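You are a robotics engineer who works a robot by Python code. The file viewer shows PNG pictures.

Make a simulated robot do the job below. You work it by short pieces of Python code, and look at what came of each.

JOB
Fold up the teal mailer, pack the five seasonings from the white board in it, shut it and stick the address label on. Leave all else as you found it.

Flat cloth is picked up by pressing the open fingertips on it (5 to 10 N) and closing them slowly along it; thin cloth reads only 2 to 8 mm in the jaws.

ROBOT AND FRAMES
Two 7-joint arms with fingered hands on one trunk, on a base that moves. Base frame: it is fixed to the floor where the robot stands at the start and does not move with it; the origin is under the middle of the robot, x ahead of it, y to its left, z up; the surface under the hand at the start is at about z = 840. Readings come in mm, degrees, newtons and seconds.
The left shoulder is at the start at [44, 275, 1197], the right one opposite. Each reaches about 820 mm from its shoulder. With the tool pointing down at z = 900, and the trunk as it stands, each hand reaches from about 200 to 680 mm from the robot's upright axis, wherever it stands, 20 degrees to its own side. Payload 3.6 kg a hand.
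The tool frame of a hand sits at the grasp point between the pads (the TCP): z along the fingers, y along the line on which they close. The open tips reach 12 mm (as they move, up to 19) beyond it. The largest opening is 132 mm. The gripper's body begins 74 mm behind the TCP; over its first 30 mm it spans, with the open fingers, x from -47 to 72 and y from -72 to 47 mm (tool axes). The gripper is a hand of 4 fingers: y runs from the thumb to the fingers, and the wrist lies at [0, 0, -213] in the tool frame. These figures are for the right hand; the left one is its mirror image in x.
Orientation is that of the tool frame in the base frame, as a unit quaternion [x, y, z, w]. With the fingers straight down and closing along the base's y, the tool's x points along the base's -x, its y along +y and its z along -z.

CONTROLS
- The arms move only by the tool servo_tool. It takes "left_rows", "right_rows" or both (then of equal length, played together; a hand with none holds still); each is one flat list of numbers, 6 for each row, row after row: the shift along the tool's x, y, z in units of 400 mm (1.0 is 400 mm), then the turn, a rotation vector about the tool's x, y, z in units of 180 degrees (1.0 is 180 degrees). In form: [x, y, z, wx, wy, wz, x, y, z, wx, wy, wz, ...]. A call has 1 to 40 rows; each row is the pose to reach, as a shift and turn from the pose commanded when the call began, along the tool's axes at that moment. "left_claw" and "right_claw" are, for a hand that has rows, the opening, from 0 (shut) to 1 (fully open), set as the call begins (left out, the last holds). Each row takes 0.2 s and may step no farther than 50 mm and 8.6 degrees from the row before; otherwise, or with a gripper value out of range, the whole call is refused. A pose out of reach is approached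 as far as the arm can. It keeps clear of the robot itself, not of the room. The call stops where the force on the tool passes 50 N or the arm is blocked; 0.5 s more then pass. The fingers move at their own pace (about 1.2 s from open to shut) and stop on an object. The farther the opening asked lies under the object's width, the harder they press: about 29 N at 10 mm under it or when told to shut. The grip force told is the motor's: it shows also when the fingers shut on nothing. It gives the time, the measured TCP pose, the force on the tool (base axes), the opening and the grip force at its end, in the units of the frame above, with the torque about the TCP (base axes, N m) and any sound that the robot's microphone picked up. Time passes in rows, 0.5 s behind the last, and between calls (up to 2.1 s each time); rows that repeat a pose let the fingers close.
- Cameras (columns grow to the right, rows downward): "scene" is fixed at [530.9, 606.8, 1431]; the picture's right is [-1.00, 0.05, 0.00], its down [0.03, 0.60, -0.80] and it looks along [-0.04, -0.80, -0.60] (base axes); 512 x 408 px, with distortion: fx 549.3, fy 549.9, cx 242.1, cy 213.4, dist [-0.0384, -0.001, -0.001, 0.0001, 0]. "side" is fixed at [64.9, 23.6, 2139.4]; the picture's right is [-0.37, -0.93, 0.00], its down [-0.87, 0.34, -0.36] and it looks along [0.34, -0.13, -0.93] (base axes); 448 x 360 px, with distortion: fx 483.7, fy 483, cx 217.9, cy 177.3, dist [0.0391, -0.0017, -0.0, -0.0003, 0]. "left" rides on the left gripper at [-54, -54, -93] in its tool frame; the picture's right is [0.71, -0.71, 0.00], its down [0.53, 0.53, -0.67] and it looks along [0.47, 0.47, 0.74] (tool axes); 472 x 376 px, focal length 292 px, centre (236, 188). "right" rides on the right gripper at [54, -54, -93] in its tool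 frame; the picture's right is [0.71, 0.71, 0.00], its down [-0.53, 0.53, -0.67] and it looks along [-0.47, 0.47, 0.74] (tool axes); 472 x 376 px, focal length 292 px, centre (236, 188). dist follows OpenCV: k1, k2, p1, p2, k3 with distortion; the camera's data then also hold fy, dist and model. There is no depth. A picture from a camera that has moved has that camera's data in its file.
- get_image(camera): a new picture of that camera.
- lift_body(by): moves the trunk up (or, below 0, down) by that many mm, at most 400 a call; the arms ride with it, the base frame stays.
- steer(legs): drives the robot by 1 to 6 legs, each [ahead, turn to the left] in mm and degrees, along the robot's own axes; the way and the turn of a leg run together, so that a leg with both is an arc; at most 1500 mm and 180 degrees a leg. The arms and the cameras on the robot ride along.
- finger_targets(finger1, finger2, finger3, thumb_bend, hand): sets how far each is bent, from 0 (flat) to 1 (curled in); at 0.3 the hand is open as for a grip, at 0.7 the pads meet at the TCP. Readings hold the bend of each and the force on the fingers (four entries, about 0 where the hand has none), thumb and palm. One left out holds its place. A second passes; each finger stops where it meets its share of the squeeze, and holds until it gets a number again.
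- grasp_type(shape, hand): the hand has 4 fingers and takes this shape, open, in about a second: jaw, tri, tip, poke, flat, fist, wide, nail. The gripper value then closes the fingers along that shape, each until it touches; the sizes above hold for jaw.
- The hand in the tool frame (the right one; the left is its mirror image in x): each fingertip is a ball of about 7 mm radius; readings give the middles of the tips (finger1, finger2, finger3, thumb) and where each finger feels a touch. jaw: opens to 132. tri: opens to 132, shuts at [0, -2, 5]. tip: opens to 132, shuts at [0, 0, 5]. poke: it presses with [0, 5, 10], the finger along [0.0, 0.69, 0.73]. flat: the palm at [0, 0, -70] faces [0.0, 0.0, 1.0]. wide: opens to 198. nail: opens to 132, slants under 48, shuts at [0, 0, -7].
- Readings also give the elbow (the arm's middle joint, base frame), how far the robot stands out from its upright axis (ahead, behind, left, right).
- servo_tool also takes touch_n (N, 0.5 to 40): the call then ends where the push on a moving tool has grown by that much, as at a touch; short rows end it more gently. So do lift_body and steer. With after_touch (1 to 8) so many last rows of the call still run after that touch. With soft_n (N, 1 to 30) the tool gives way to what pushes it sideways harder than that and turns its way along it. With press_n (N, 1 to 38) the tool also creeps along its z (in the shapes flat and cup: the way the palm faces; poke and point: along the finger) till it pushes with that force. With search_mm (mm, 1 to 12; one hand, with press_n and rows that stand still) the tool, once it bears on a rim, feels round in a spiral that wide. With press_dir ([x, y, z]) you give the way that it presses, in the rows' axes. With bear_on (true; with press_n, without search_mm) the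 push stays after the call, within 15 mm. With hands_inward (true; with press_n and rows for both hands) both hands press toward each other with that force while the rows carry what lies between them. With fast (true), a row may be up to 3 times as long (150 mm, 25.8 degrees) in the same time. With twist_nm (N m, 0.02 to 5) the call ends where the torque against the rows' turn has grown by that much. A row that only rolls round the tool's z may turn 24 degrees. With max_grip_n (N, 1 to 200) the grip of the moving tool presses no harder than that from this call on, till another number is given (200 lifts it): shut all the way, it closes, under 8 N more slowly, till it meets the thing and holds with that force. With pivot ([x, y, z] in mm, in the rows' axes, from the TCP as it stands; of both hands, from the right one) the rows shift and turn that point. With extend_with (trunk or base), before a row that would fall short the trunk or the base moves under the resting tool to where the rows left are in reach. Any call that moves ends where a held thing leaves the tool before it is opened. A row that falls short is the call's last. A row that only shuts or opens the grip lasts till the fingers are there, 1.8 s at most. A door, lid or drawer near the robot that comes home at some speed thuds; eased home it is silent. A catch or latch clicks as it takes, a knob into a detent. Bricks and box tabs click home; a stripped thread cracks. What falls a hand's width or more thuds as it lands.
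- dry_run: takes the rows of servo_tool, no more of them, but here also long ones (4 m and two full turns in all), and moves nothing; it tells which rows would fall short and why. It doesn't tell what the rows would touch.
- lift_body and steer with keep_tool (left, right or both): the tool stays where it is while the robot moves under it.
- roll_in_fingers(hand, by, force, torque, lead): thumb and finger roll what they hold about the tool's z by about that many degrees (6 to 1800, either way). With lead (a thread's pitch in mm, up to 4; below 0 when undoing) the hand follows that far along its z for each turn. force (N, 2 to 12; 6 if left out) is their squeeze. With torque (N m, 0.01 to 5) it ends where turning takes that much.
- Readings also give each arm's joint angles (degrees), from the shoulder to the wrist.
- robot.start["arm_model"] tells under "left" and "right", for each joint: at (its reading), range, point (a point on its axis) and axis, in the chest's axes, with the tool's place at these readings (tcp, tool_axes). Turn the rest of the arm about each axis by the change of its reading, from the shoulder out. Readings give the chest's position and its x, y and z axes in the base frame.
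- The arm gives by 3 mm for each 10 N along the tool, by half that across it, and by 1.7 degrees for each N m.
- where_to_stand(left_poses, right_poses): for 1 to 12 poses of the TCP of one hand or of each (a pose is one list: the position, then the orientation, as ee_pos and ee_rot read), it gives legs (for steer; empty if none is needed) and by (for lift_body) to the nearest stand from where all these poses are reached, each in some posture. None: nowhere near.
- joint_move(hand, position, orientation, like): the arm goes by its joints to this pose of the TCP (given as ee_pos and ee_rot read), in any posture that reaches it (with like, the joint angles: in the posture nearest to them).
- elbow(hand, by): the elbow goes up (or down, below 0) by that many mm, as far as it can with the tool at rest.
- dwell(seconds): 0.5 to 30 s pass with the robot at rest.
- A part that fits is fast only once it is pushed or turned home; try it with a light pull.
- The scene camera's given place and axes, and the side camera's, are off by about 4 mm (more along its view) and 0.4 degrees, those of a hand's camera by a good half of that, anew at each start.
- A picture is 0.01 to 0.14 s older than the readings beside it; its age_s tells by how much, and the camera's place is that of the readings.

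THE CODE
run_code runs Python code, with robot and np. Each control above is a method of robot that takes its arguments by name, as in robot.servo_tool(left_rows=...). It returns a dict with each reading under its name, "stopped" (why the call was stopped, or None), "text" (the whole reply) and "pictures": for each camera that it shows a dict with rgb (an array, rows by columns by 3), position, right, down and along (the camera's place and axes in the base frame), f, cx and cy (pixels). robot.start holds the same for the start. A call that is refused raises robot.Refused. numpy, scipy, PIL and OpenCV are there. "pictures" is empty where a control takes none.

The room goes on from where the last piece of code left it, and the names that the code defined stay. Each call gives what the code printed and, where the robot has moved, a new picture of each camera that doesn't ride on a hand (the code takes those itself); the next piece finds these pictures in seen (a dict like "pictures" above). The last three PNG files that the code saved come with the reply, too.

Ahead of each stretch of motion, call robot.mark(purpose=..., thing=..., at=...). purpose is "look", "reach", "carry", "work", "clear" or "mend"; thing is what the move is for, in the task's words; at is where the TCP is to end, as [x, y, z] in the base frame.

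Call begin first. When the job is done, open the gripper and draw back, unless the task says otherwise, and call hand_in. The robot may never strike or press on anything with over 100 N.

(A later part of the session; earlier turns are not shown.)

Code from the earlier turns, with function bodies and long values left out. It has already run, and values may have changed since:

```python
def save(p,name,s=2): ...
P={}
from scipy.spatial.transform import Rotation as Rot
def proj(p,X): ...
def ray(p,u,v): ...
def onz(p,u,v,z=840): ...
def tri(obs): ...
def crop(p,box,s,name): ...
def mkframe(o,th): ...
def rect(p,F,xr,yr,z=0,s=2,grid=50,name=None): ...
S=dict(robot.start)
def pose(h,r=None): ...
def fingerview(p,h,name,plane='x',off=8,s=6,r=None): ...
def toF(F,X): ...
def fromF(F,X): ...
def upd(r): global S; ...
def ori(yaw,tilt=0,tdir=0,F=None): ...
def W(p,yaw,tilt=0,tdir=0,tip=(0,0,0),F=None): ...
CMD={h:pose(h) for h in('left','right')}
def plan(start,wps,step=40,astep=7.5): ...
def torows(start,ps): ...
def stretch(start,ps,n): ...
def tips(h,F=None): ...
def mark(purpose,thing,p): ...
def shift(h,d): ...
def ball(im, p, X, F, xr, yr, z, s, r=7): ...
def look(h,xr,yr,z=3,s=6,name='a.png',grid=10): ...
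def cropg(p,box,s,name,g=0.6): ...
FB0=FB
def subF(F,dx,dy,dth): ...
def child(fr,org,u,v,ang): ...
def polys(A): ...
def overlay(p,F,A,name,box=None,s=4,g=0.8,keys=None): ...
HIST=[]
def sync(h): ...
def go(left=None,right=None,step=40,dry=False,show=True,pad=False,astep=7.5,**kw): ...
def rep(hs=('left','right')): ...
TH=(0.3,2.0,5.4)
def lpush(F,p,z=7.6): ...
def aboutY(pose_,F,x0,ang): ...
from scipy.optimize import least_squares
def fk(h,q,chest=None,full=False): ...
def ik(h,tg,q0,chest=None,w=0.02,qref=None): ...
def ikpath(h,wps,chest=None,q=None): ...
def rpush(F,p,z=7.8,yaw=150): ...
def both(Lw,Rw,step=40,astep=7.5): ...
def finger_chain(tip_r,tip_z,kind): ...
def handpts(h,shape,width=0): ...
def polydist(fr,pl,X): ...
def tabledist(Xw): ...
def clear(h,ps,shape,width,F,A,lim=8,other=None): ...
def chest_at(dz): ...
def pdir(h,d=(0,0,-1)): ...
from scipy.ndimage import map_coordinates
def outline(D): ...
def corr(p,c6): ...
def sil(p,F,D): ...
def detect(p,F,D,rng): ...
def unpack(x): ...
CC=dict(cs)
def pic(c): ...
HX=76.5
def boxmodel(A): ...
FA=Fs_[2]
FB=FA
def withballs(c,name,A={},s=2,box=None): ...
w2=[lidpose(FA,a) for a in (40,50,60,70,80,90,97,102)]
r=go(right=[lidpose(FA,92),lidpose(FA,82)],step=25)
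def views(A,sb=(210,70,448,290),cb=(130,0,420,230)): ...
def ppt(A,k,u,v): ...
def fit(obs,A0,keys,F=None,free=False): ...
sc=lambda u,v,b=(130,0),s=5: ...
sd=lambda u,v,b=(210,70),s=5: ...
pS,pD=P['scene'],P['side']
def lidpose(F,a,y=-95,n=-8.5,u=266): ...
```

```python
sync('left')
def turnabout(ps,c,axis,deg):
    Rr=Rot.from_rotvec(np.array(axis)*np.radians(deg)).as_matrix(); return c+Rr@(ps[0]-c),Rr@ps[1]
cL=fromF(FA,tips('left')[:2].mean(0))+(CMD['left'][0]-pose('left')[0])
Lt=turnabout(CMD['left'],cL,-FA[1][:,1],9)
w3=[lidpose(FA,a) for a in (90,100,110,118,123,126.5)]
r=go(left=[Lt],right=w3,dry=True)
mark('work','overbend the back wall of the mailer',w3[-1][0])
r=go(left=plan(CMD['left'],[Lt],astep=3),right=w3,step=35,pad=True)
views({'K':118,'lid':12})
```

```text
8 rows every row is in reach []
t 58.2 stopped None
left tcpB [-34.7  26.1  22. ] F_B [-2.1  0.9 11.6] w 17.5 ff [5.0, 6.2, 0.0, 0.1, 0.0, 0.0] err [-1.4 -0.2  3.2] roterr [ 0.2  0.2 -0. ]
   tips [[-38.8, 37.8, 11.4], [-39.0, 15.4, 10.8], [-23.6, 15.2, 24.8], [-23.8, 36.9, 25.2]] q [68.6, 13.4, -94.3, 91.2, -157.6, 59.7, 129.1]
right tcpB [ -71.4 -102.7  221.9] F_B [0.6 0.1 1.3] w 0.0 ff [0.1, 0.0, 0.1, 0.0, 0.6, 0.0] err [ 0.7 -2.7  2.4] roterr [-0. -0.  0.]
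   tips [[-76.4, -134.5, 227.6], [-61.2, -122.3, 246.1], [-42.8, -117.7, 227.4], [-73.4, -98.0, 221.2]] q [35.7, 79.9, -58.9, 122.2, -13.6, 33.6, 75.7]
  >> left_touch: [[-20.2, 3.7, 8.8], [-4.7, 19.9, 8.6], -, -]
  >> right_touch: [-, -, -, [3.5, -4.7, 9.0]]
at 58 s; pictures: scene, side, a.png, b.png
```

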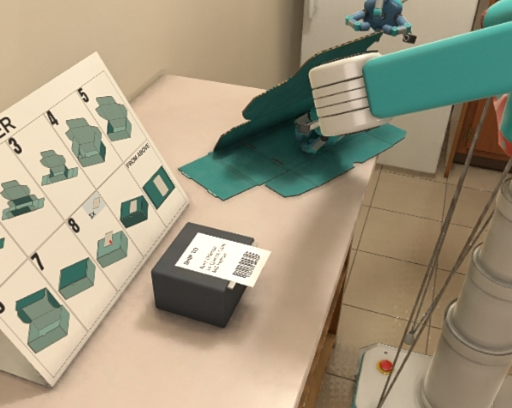

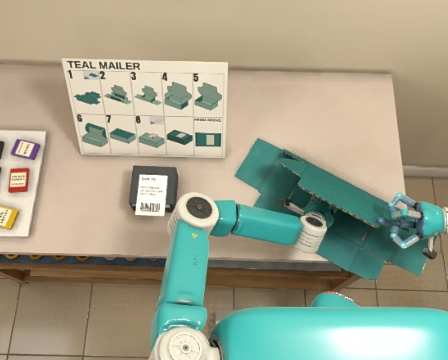

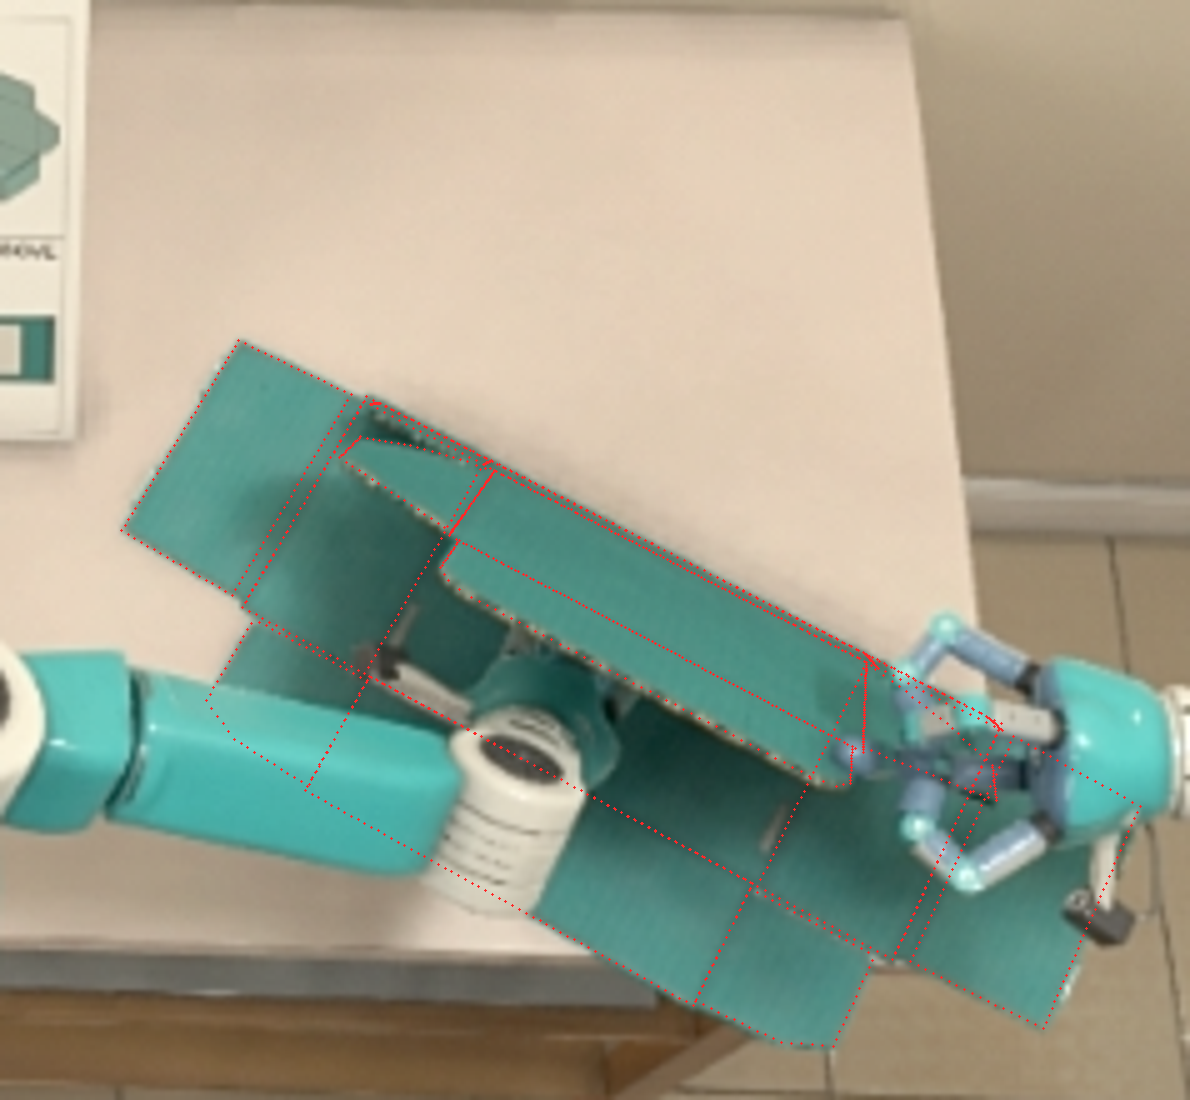

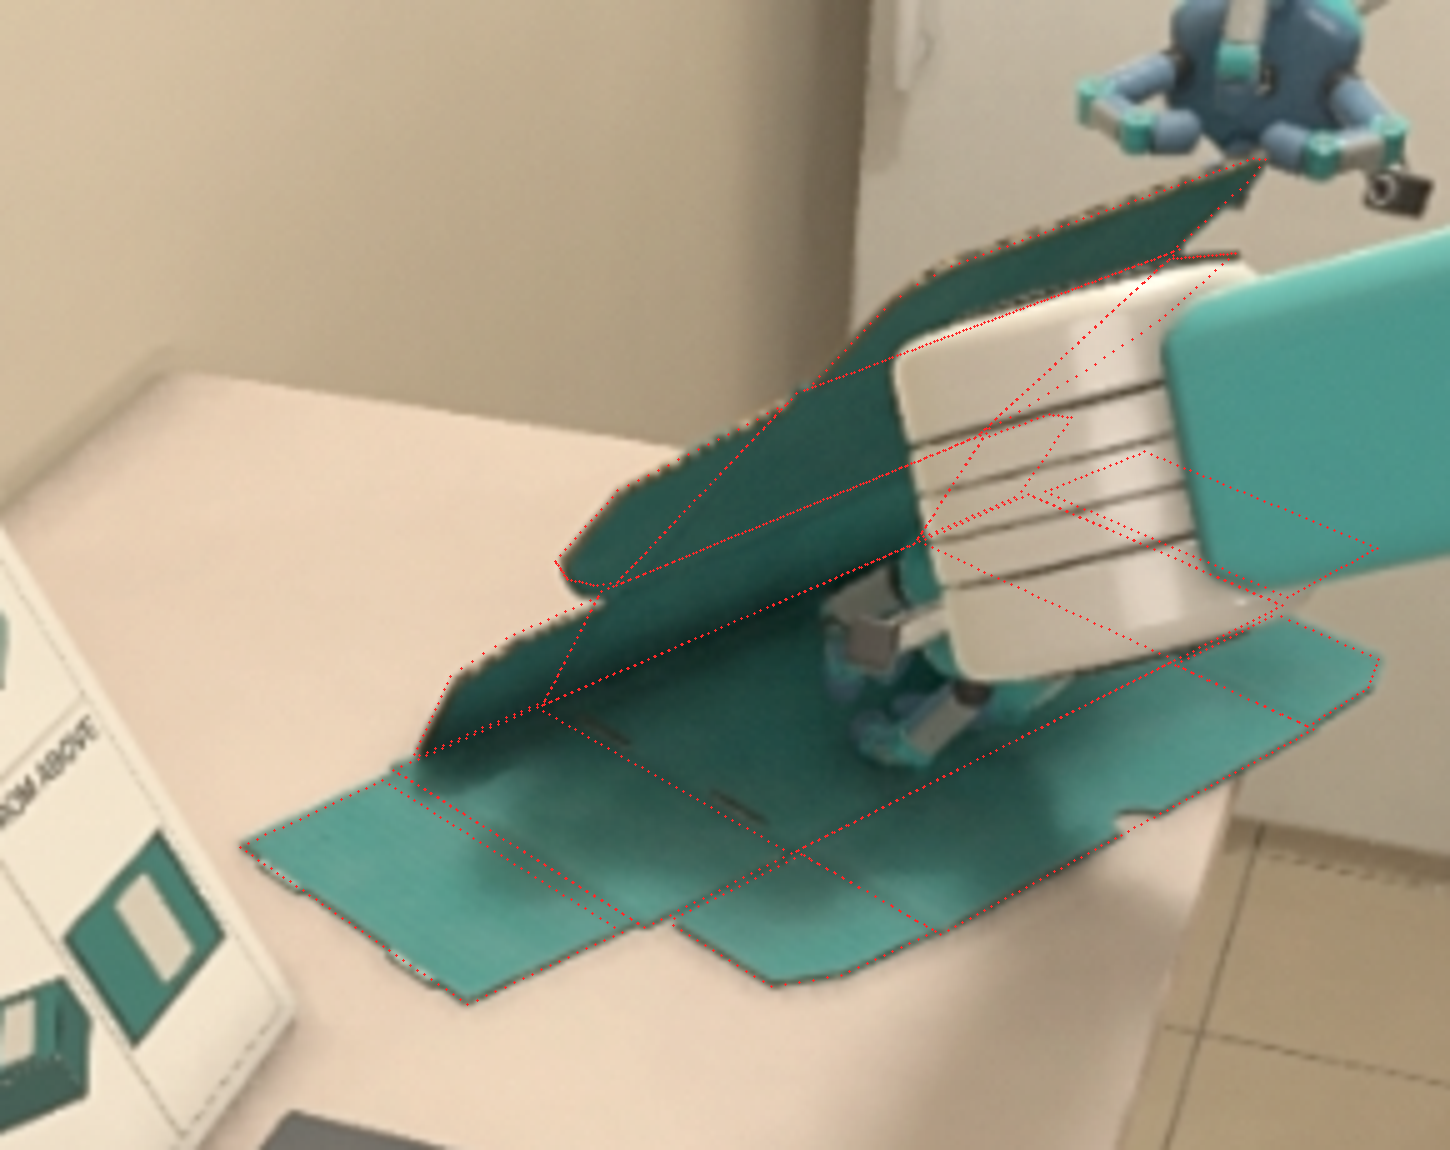

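```python
mark('clear','back wall of the mailer',lidpose(FA,84)[0])
r=go(right=[lidpose(FA,a) for a in (118,108,98,90,84)],step=40)
views({'K':90,'lid':0})
```

```text
t 60.1 stopped None
right tcpB [ 117.1 -102.   265.6] F_B [-0.1 -0.9  0.2] w 0.0 ff [0.1, 0.1, 0.0, 0.0, 0.5, 0.0] err [ 2.9 -1.4  1.3] roterr [0.1 0.2 0.4]
   tips [[104.2, -131.4, 271.3], [122.0, -123.6, 289.7], [141.0, -123.7, 271.0], [116.3, -96.9, 264.9]] q [46.3, 76.9, -56.6, 93.9, -9.7, 44.0, 84.1]
  >> right_touch: [-, -, -, [5.7, 1.3, 5.7]]
at 60 s; pictures: scene, side, a.png, b.png
```

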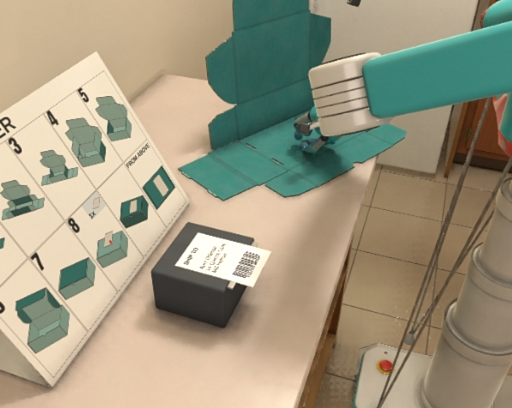

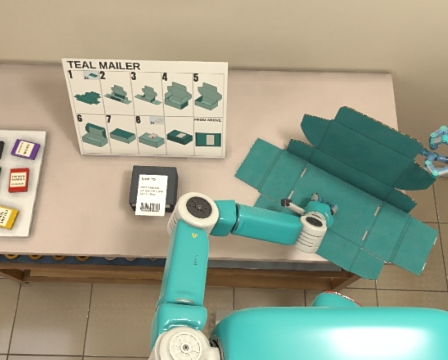

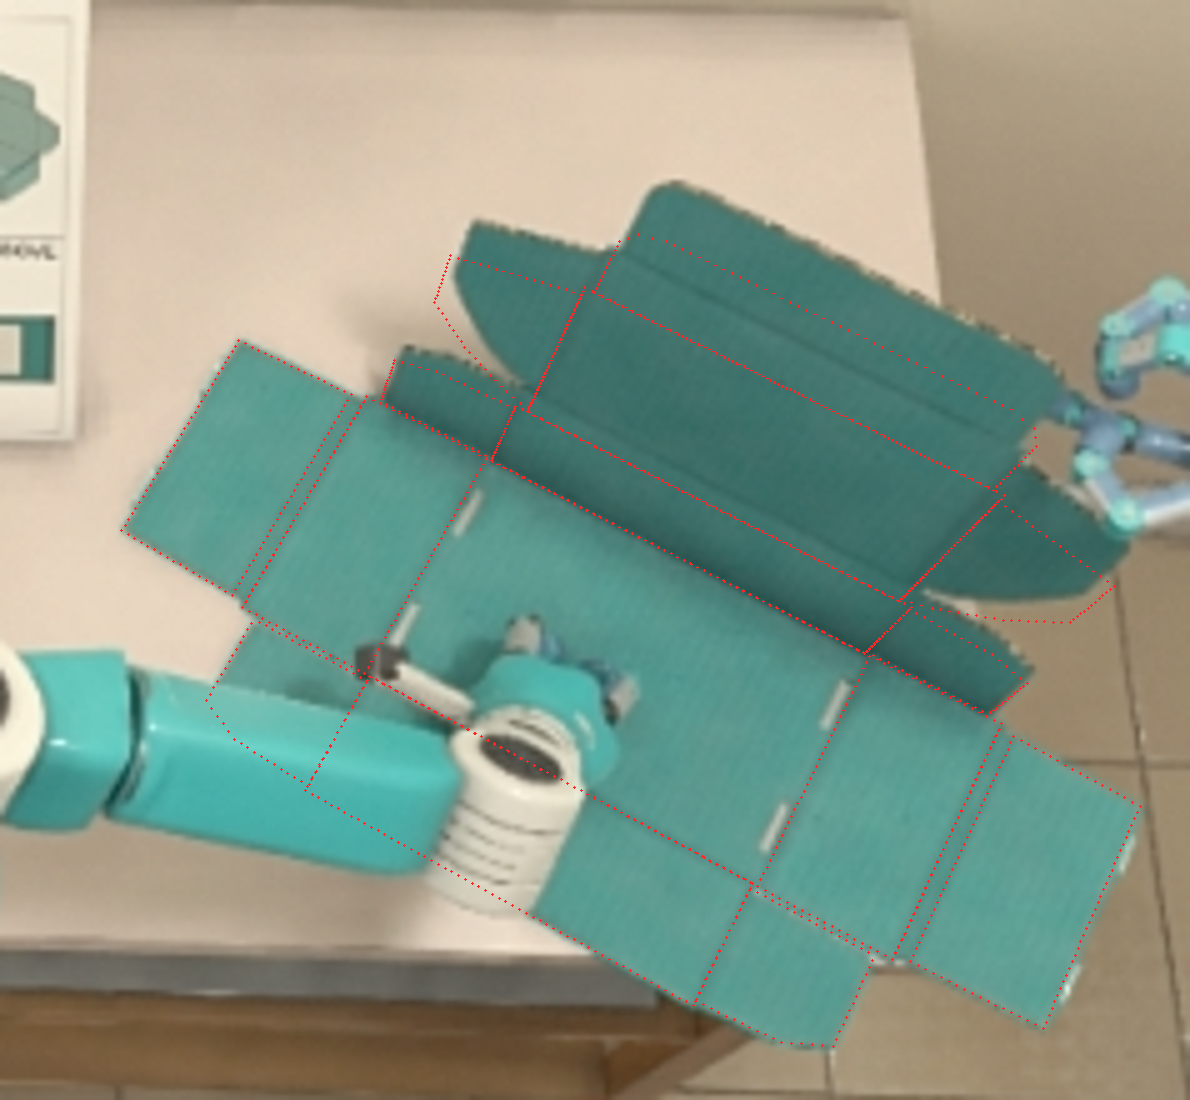

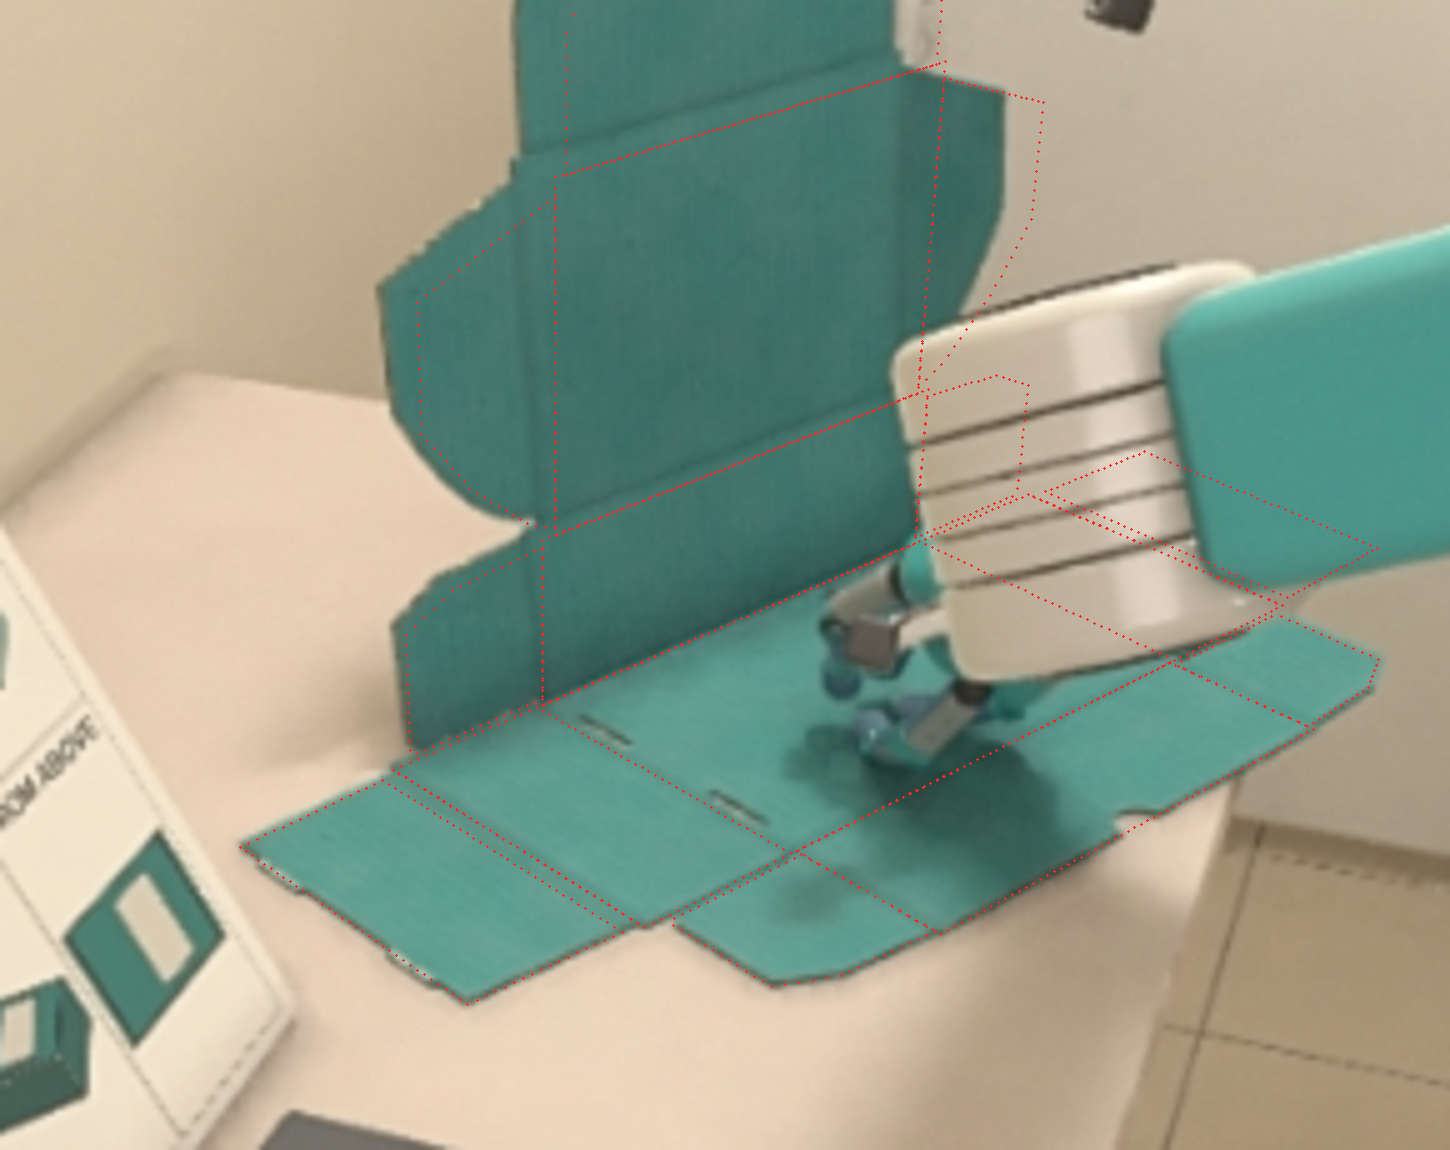

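```python
fit([(P['scene'],'eKL',72.5,59,sc(392,626)),(P['scene'],'dL',68.5,118,sc(379,289)),(P['side'],'eKL',72.5,59,sd(402,348)),(P['side'],'dL',68.5,118,sd(474,221))],{'K':80,'lid':3},['K','lid'])
mark('clear','back wall of the mailer',lidpose(FA,58)[0])
r=go(right=[lidpose(FA,a) for a in (75,66,58)],step=30)
views({'K':62,'lid':0})
```

```text
{'K': 80.4, 'lid': 4.0} [] res [-0.2  0.6 -0.2 -0.2  0.  -0.1 -0.5  0. ]
t 61.8 stopped None
right tcpB [ 226.8 -102.5  221.8] F_B [-0.4 -0.4 -0.2] w 0.0 ff [0.0, 0.0, 0.0, 0.1, 0.2, 0.1] err [ 1.6 -1.8  0.1] roterr [0.2 0.1 0.4]
   tips [[209.6, -129.7, 227.4], [228.4, -124.7, 245.9], [247.2, -127.7, 227.2], [226.9, -97.4, 221.1]] q [50.4, 63.5, -58.3, 64.4, -11.2, 52.2, 81.6]
at 62 s; pictures: scene, side, a.png, b.png
```

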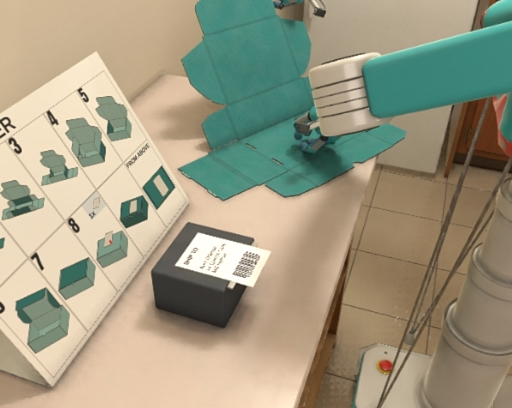

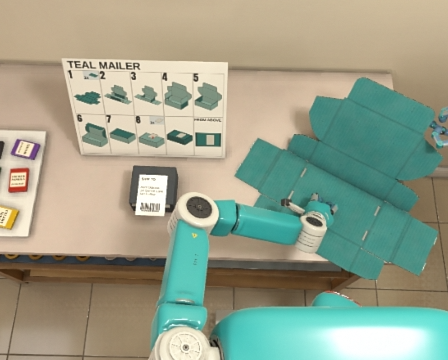

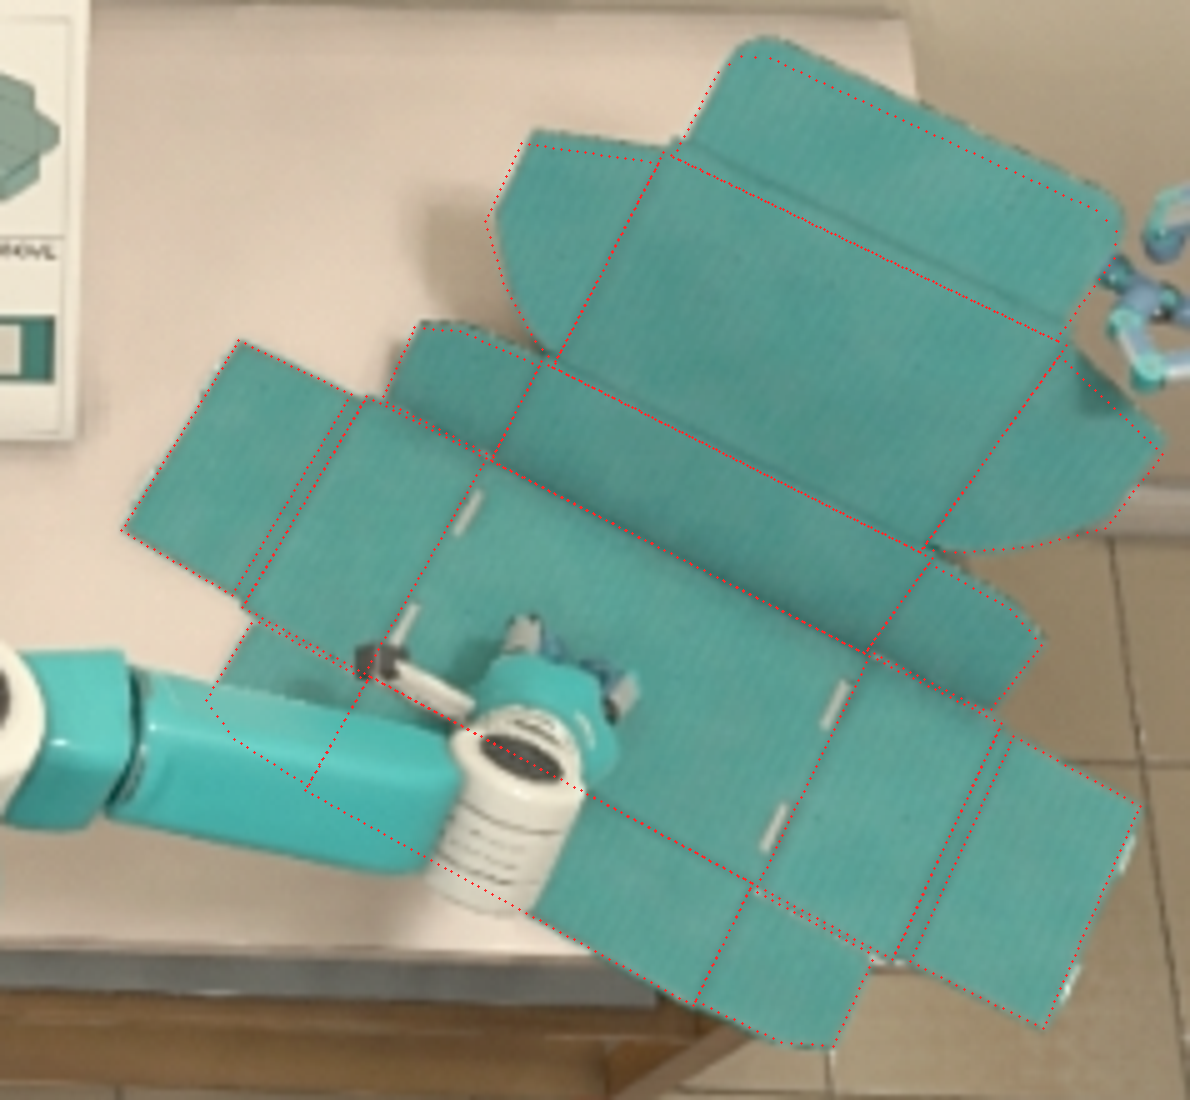

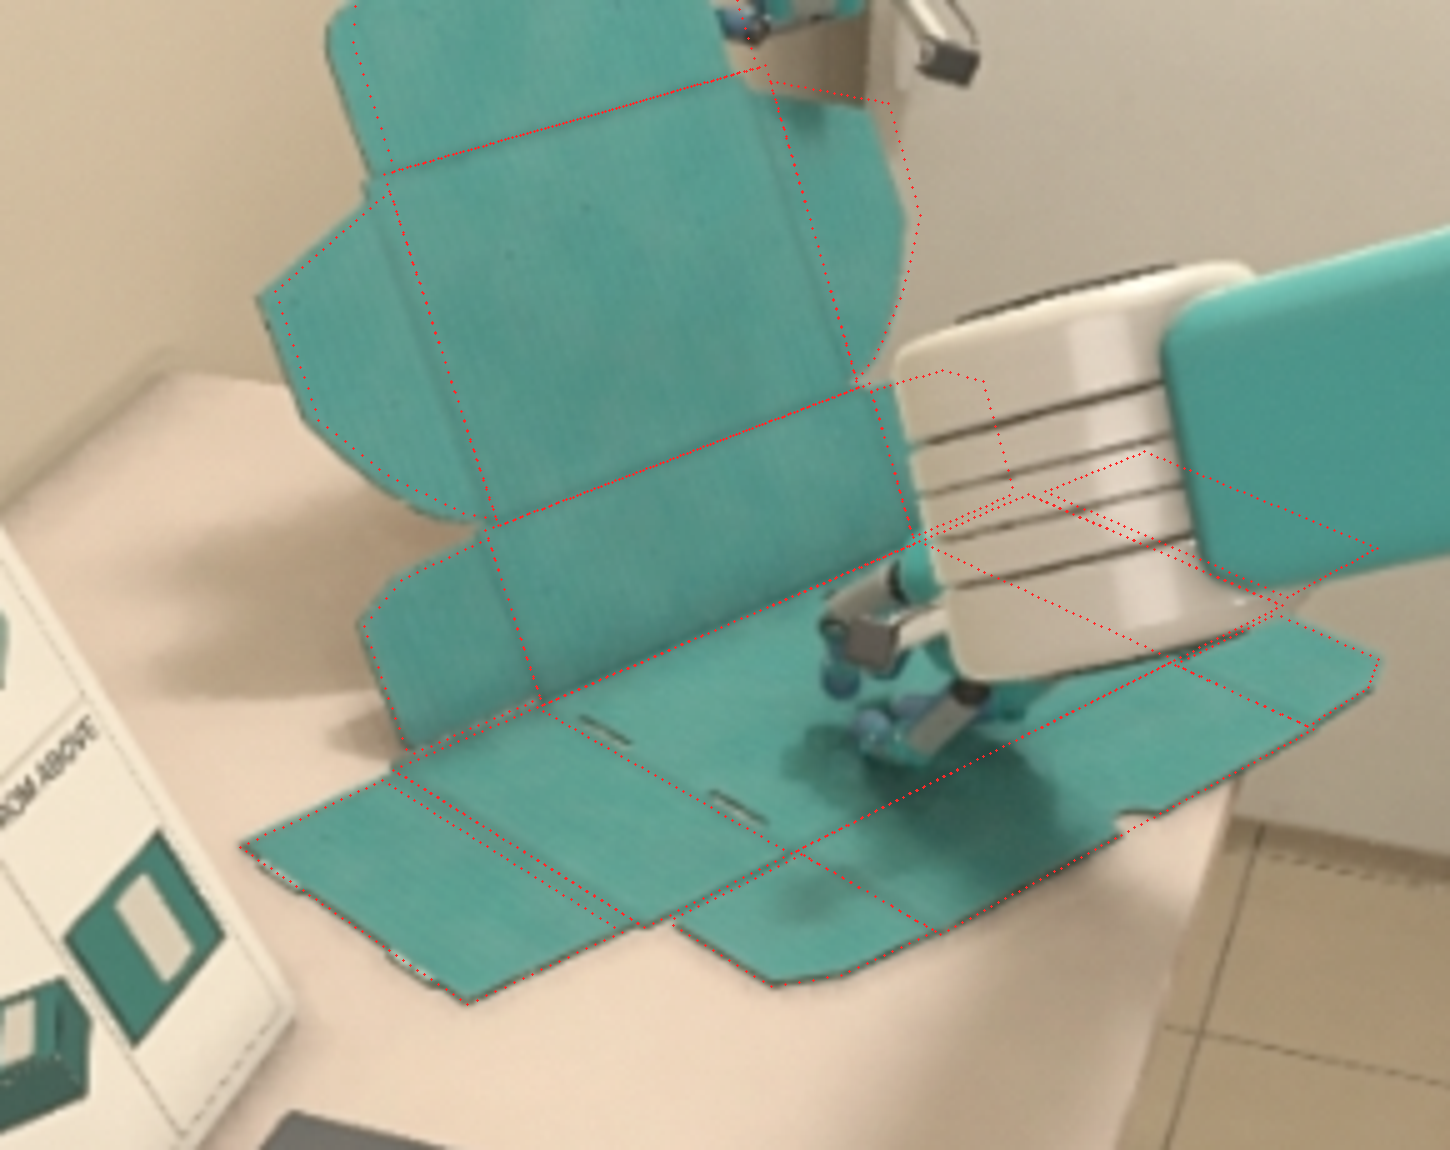

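```python
def hingeedges(k,pl):
    """free edges of a panel as index list"""
    n=len(pl); idx=list(range(n))
    if k=='base': return []
    if k=='F': return [1]
    if k=='K': return []
    if k=='lid': return []
    if k[0]=='s' or k[0]=='r': return [0,2]
    if k[0]=='i': return [0,1,2]
    return idx[:-1]
def edgepts(A,keys,ds=6):
    X=[];T=[];Cn=[];M=boxmodel(A)
    for k in keys:
        f,pl=M[k]; c=np.mean(pl,0)
        for i in hingeedges(k,pl):
            a=np.array(pl[i],float);b=np.array(pl[(i+1)%len(pl)],float); L=np.linalg.norm(b-a)
            if L<15 or (k[0]=='d' and i<3): continue
            for t in np.linspace(0.12,0.88,max(2,int(L/ds))):
                q=a+(b-a)*t; X.append(f[0]+q[0]*f[1]+q[1]*f[2]); T.append(((b-a)[0]*f[1]+(b-a)[1]*f[2])/L); Cn.append(f[0]+c[0]*f[1]+c[1]*f[2])
    return np.array(X),np.array(T),np.array(Cn)
def autofit(ps,A0,fitkeys,panels,F=None,free=False,rngs=(5,3,2),bias=0.5,verbose=True):
    F=F or FB; x=np.array([A0.get(k,0) for k in fitkeys]+([0,0,0] if free else []),float); x0=x.copy()
    def un(x):
        A=dict(A0);A.update(dict(zip(fitkeys,x))); return A,(subF(F,*x[len(fitkeys):]) if free else F)
    for rng in rngs:
        A,G=un(x); X,T,Cn=edgepts(A,panels); obs=[]
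        for p in ps:
            rgb=np.asarray(p['rgb']).astype(float); H,Wd=rgb.shape[:2]; ci=(rgb[...,1]-rgb[...,0])/(rgb[...,1]+rgb[...,0]+20)
            a=proj(p,fromF(G,X)); t=proj(p,fromF(G,X+T))-a; t/=np.linalg.norm(t,axis=1)[:,None]; n=np.stack([t[:,1],-t[:,0]],1)
            n*=np.sign(((a-proj(p,fromF(G,Cn)))*n).sum(1))[:,None]; o=[]
            dep=(fromF(G,X)-p['position'])@p['along']
            for i in range(len(X)):
                if dep[i]<30: continue
                sc_=max(1,p['f']/dep[i]*2); s=np.arange(-rng*sc_-2,rng*sc_+2.01,0.25); uv=a[i]+s[:,None]*n[i]
                if uv.min()<1 or uv[:,0].max()>Wd-2 or uv[:,1].max()>H-2: continue
                c=map_coordinates(ci,[uv[:,1]-.5,uv[:,0]-.5],order=1); v=map_coordinates(rgb[...,0],[uv[:,1]-.5,uv[:,0]-.5],order=1)
                if not(c[:3].mean()>0.15 and c[-3:].mean()<0.0 and v[-3:].mean()>v[:3].mean()+40): continue
                thr=(v[:3].mean()+v[-3:].mean())/2; k=np.where((v[:-1]<thr)&(v[1:]>=thr))[0]
                if len(k)!=1: continue
                k=k[0]; o.append((i,uv[k]+(thr-v[k])/(v[k+1]-v[k])*(uv[k+1]-uv[k])-n[i]*bias*sc_,n[i],sc_))
            obs.append(o)
        def res(x):
            A,G=un(x); X=edgepts(A,panels)[0]; out=[(x-x0)/30]
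            for p,o in zip(ps,obs):
                if o: out.append(((proj(p,fromF(G,X[[q[0] for q in o]]))-[q[1] for q in o])*[q[2] for q in o]).sum(1)/[q[3] for q in o])
            return np.concatenate(out)
        s=least_squares(res,x,loss='soft_l1',f_scale=0.4); x=s.x
    A,G=un(x)
    if verbose: print({k:round(float(A[k]),1) for k in fitkeys},x[len(fitkeys):],[len(o) for o in obs],'rms %.2f'%np.sqrt(np.mean(s.fun**2)))
    return (A,G) if free else A
def hist(t,c): return [corr(h[2],CC[c]) for h in HIST if abs(h[0]-t)<0.01 and h[1]==c][-1]
for t,K,l in [(50.4,26,6),(53.9,94,12),(55.2,78,6),(58.2,119,10),(60.1,80,4),(61.8,60,-2)]:
    print(t,end=' '); autofit([hist(t,'side'),hist(t,'scene')],{'K':K,'lid':l},['K','lid','tuck'],['eKL','eKR','dL','dR','tuck'])
```

```text
50.4 {'K': 21.7, 'lid': 11.1, 'tuck': 1.0} [] [100, 83] rms 0.38
53.9 {'K': 94.5, 'lid': 10.5, 'tuck': 0.9} [] [76, 70] rms 0.39
55.2 {'K': 77.5, 'lid': 5.9, 'tuck': 1.4} [] [104, 73] rms 0.42
58.2 {'K': 121.3, 'lid': 7.4, 'tuck': 1.5} [] [26, 82] rms 0.56
60.1 {'K': 80.9, 'lid': 3.6, 'tuck': 1.1} [] [105, 71] rms 0.37
61.8 {'K': 56.7, 'lid': 1.3, 'tuck': 0.2} [] [111, 67] rms 0.38
at 62 s; pictures: none, as the robot has not moved
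```

```python
sync('left')
Rw=[lidpose(FA,54,y=-104),lidpose(FA,52,y=-135),W([200,-175,175],110,45,285,tip=TH)]
Lw=[shift('left',[0,0,25]),W([-50,0,60],200,36,180)]
A={'K':52}
for w_ in Rw: print(clear('right',w_,'poke',0,FA,A,lim=12))
# where the hands will be after backing 110 mm
d=-110*np.array([np.cos(np.radians(-21.4)),np.sin(np.radians(-21.4)),0]); print(d@FA[1])
for f in (0.3,0.6,1): print(clear('right',(Rw[-1][0]+d*f,Rw[-1][1]),'poke',0,FA,A,lim=15))
print(toF(FA,Lw[-1][0]+d),toF(FA,Rw[-1][0]+d))
```

```text
tuck/thT:-8 tuck/thc:1 tuck/thb:11

dR/thT:10
[-94.9 -55.6   0. ]



[-144.9  -55.6   60. ] [ 106.9 -235.5  177.4]
at 62 s; pictures: none, as the robot has not moved
```

```python
Rw=[lidpose(FA,58,y=-125,u=272),W([150,-110,205],115,50,285,tip=TH),W([135,-20,190],135,20,290,tip=TH)]
Lw=[shift('left',[0,0,25]),W([-55,-20,60],190,36,180)]
for w_ in plan(CMD['right'],Rw,20): print(clear('right',w_,'poke',0,FA,{'K':55},lim=12,other=(Lw[-1],'jaw',76)),end=';')
print(); print(toF(FA,Lw[-1][0]+d),toF(FA,Rw[-1][0]+d),clear('right',Rw[-1],'poke',0,FA,{'K':55},lim=30,other=(Lw[-1],'jaw',76)))
r=go(left=Lw,right=Rw,dry=True)
```

```text
tuck/thT:-1 tuck/thc:7;;;;;;;;;;;;
[-149.9  -75.6   60. ] [ 42.3 -78.5 194.5] 
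11 rows every row is in reach []
at 62 s; pictures: scene, side
```

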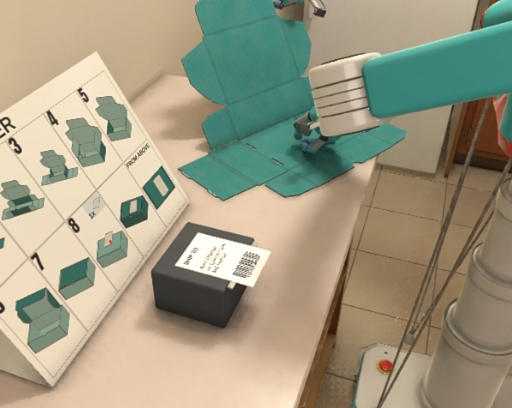

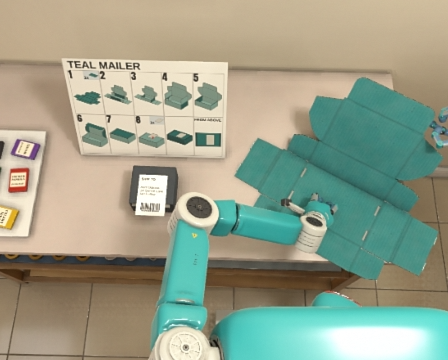

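```python
mark('reach','front wall of the mailer',fromF(FA,[-150,-90,30]))
Rw[0]=Rw[0]+(15,)
r=go(left=[shift('left',[0,0,35]),Lw[1]],right=Rw,pad=True,left_claw=0.58)
r=upd(robot.steer(legs=[[-110,0]])); sync('left');sync('right');rep(); print(toF(FB0,S['robot x, y, heading'][:2]+[840]),S['robot x, y, heading'])
A,FA=autofit([pic('side'),pic('scene')],{'K':50},['K','lid'],['eKL','eKR','dL','dR','tuck','iL','iR','F','eFL','eFR'],free=True,rngs=(8,5,3,2)); FB=FA
views(A)
```

```text
t 64.9 stopped None
left tcpB [-55.2 -18.6  57.2] F_B [ 0.5 -0.4  0.3] w 76.8 ff [0.0, 0.0, 0.0, 0.0, 0.0, 0.1] err [-0.2  1.4 -2.8] roterr [0.1 0.3 0.3]
   tips [[-58.6, 26.4, 48.4], [-89.3, -27.4, 26.7], [-45.5, -63.1, 57.8], [-16.2, -10.7, 78.7]] q [84.0, 7.9, -100.7, 95.4, -142.4, 62.2, 105.6]
right tcpB [138.4 -24.2 195.4] F_B [ 0.3 -0.4 -0.2] w 0.0 ff [0.0, 0.0, 0.1, 0.0, 0.1, 0.0] err [ 1.1 -1.3  0.9] roterr [-0.1  0.5  0.1]
   tips [[128.3, -45.4, 218.0], [128.9, -20.0, 226.5], [155.3, -19.8, 223.1], [137.7, -22.1, 190.8]] q [87.1, 52.9, -89.2, 75.5, -63.9, 63.0, 108.5]
t 66.3 stopped None
left tcpB [-151.4  -75.4   57.5] F_B [ 0.  -1.6 -0.9] w 76.8 ff [0.0, 0.0, 0.1, 0.0, 0.0, 0.0] err [0. 0. 0.] roterr [0. 0. 0.]
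   tips [[-154.5, -30.4, 48.6], [-185.5, -84.0, 27.1], [-141.9, -119.9, 58.2], [-112.3, -67.6, 79.0]] q [84.0, 7.9, -100.7, 95.4, -142.4, 62.2, 105.6]
right tcpB [ 42.9 -80.7 196.3] F_B [-0.5 -0.1 -0.2] w 0.0 ff [0.1, 0.1, 0.0, 0.0, 0.0, 0.0] err [0. 0. 0.] roterr [0. 0. 0.]
   tips [[32.6, -102.0, 218.8], [33.2, -76.6, 227.3], [59.6, -76.4, 224.2], [42.2, -78.6, 191.7]] q [87.2, 52.8, -89.2, 75.5, -64.2, 62.9, 108.7]
[-579.3   37.4    0. ] [-142.7, -123.7, -21.4]
{'K': 48.1, 'lid': 0.4} [-0.5 -0.1 -0.2] [244, 232] rms 0.39
at 66 s; pictures: scene, side, a.png, b.png
```

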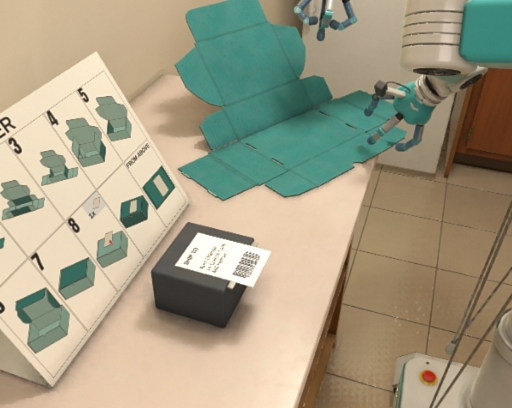

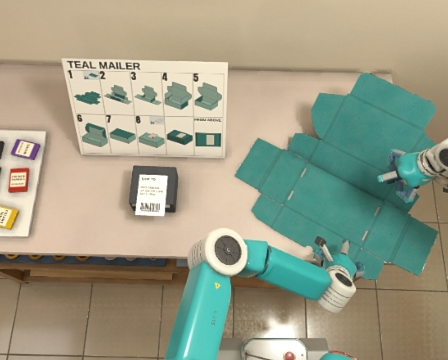

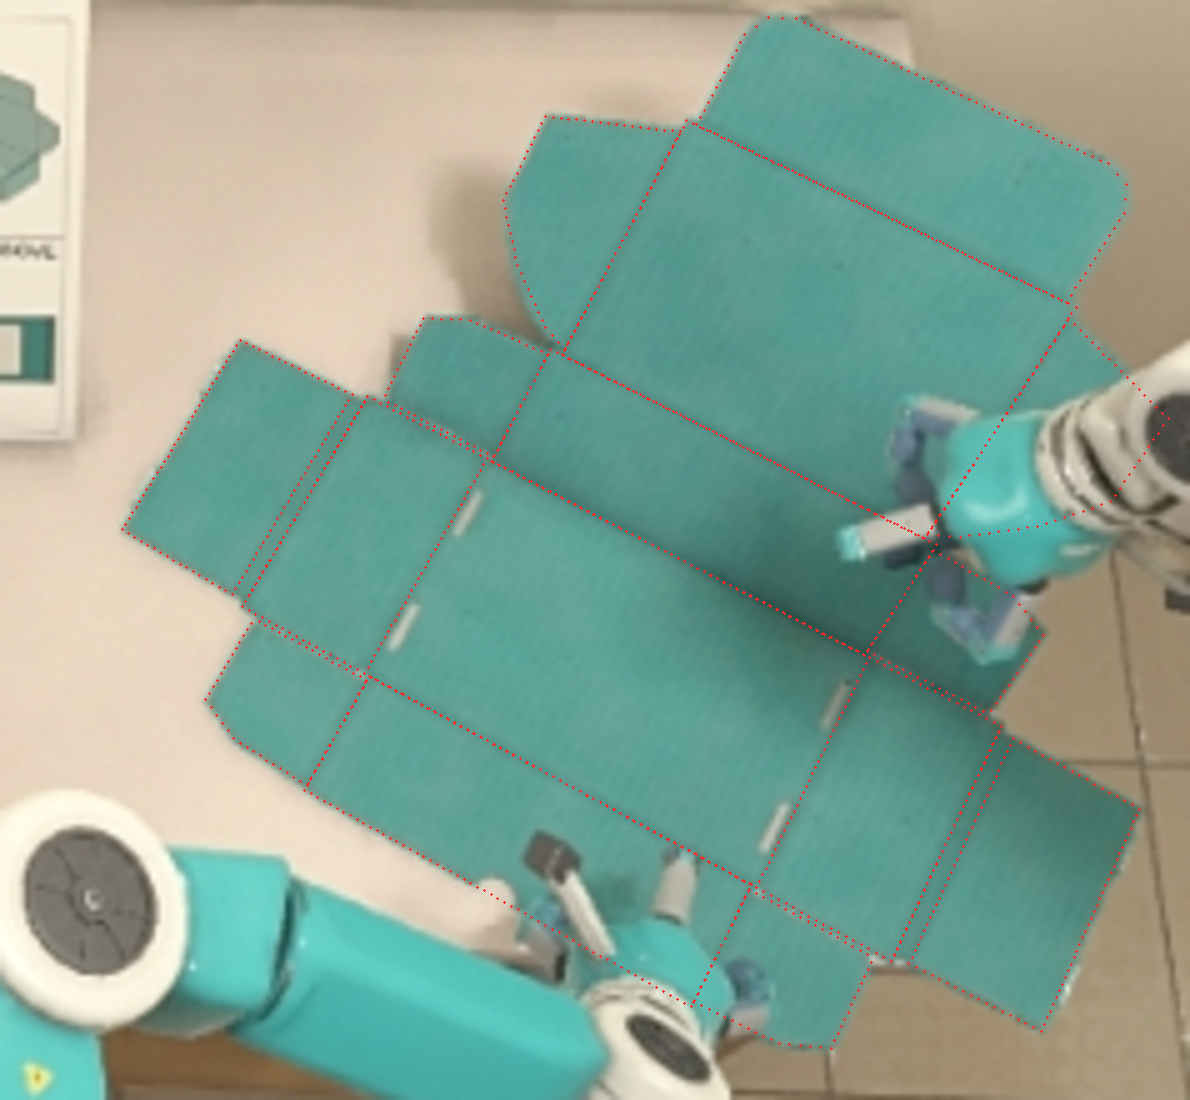

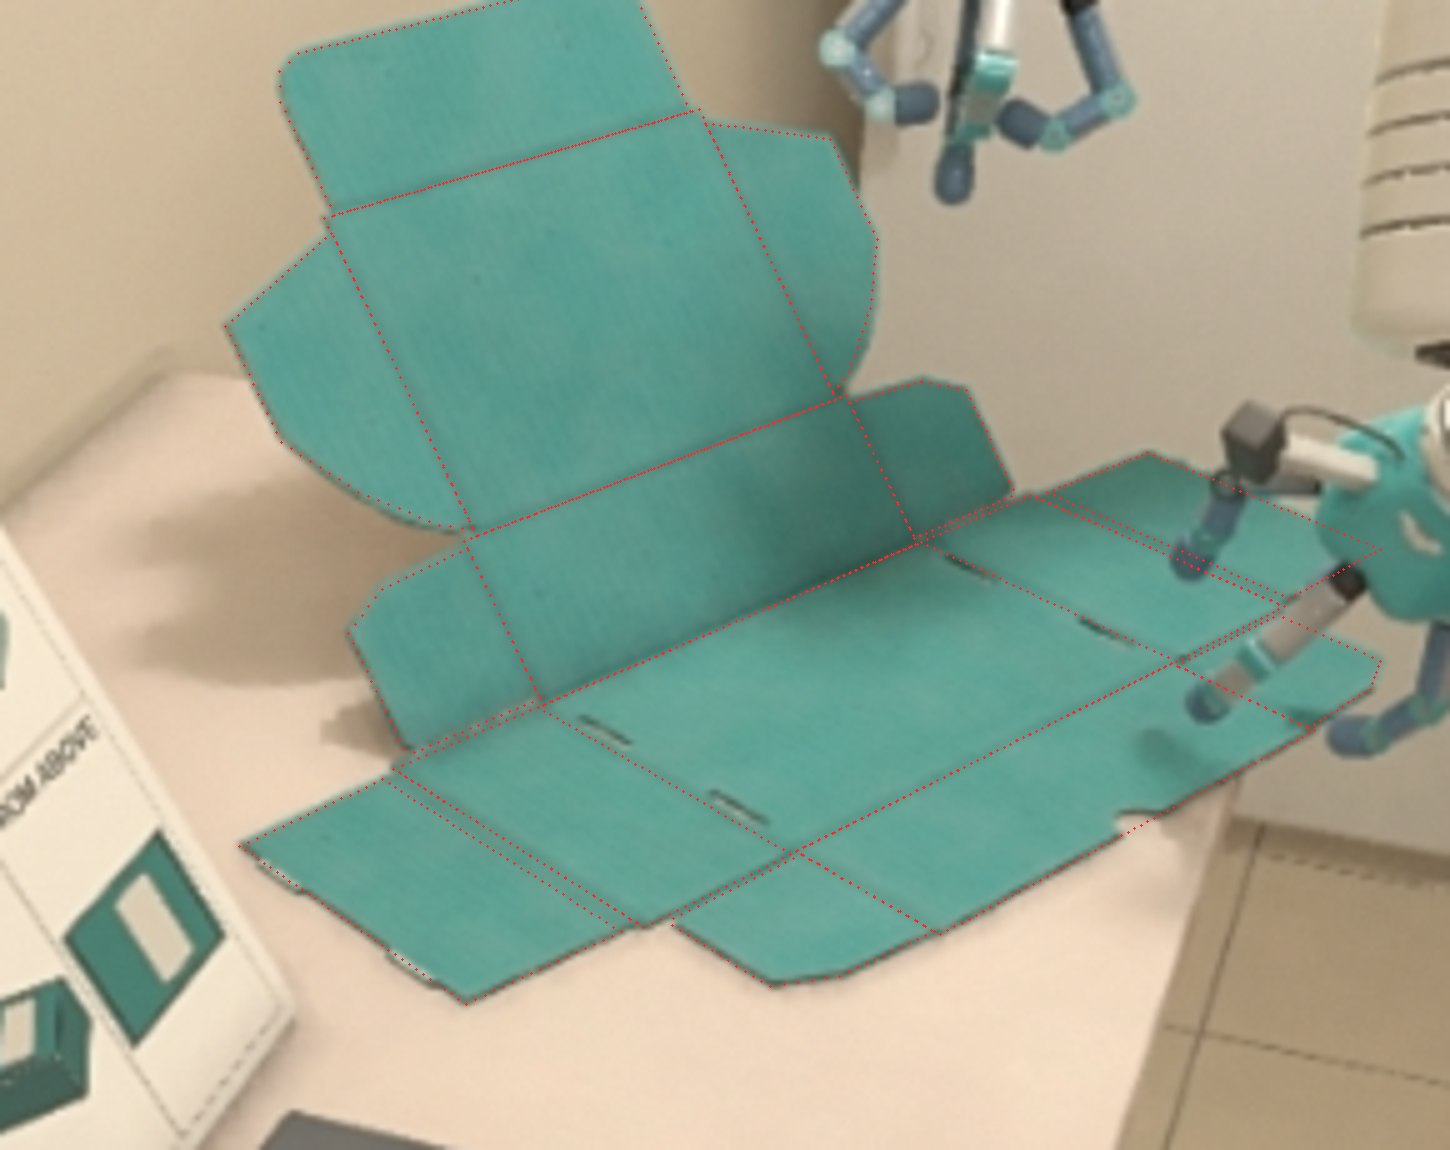

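```python
print(S['left_fingertips'])
LF2=(0,45,5)
def fpose(F,a,y=None,rho=None,n=-8.6):
    rho=np.interp(a,[0,30,60],[72,66,62]) if rho is None else rho
    y=np.interp(a,[20,120],[-97,45]) if y is None else y
    ar=np.radians(a); p=[-HX-(rho*np.cos(ar)-n*np.sin(ar)),y,1.4+rho*np.sin(ar)+n*np.cos(ar)]
    return W(p,180,35,180,tip=LF2,F=F)
RH=W([45,-75,11],135,10,290,tip=TH)
for a in (0,10,20,40,60,80,100,120,140,155,168):
    A={'K':48,'F':a}; print(a,clear('left',fpose(FA,a),'jaw',76,FA,A,lim=12,other=(RH,'poke',0)),'|',clear('right',RH,'poke',0,FA,A,lim=12))
Lw=[fpose(FA,0,rho=92,n=-9)]; arc=[fpose(FA,0,n=-9)]+[fpose(FA,a) for a in (10,20,35,50,65,80,95,110,125,140,155,168)]
print(clear('left',Lw[0],'jaw',76,FA,{},lim=12))
go(left=Lw+arc,right=[RH],dry=True,pad=True); ikpath('left',Lw+arc[::3]); ikpath('right',[RH])
```

```text
[[-45.6, -0.2, 5.3], [0.6, 46.3, 4.8], [45.3, -0.2, 5.0], [0.1, -44.9, 5.3]]
0 F/f2c:-6 F/f2T:-3 F/f2b:-1 F/f1T:9 eFR/f3T:9 table/f1T:12 | base/thT:1 table/thT:4 base/thc:9 table/thc:12
10 F/f2c:-5 F/f2T:-2 F/f2b:-2 | base/thT:1 table/thT:4 base/thc:9 table/thc:12
20 F/f2c:-4 F/f2T:-2 F/f2b:-2 | base/thT:1 table/thT:4 base/thc:9 table/thc:12
40 F/f2c:-1 F/f2T:0 F/f2b:0 | base/thT:1 table/thT:4 base/thc:9 table/thc:12
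60 F/f2T:0 F/f2c:2 F/f2b:4 | base/thT:1 table/thT:4 base/thc:9 table/thc:12
80 F/f2T:0 F/f2c:5 F/f2b:10 | base/thT:1 table/thT:4 base/thc:9 table/thc:12
100 F/f2T:0 F/f2c:7 | base/thT:1 table/thT:4 base/thc:9 table/thc:12
120 F/f2T:0 F/f2c:9 | base/thT:1 table/thT:4 base/thc:9 table/thc:12
140 F/f2T:0 F/f2c:9 | base/thT:1 table/thT:4 base/thc:9 table/thc:12
155 F/f2T:0 F/f2c:8 | base/thT:1 table/thT:4 base/thc:9 table/thc:12
168 F/f2T:0 F/f2c:7 | base/thT:1 table/thT:4 base/thc:9 table/thc:12
F/f1T:8 eFR/f3T:8 F/f2T:9 table/f1T:11
15 rows every row is in reach []
0 [  83.    0. -105.   84. -141.   56.   96.] err 0 0 elbow [-251.  210.  347.]
1 [  83.   -1. -105.   78. -138.   53.   92.] err 0 0 elbow [-254.  202.  345.]
2 [  88.    4. -102.   82. -133.   53.   89.] err 0 0 elbow [-242.  218.  377.]
3 [  89.   11. -100.   78. -126.   47.   76.] err 0 0 elbow [-231.  252.  396.]
4 [  86.   11.  -98.   63. -116.   41.   56.] err 0 0 elbow [-232.  257.  377.]
5 [  80.    1.  -94.   41. -109.   37.   40.] err 0 0 elbow [-253.  214.  336.]
0 [ 72.  34. -90.  55. -79.  58. 107.] err 0 0 elbow [-255. -336.  345.]
at 66 s; pictures: scene, side
```

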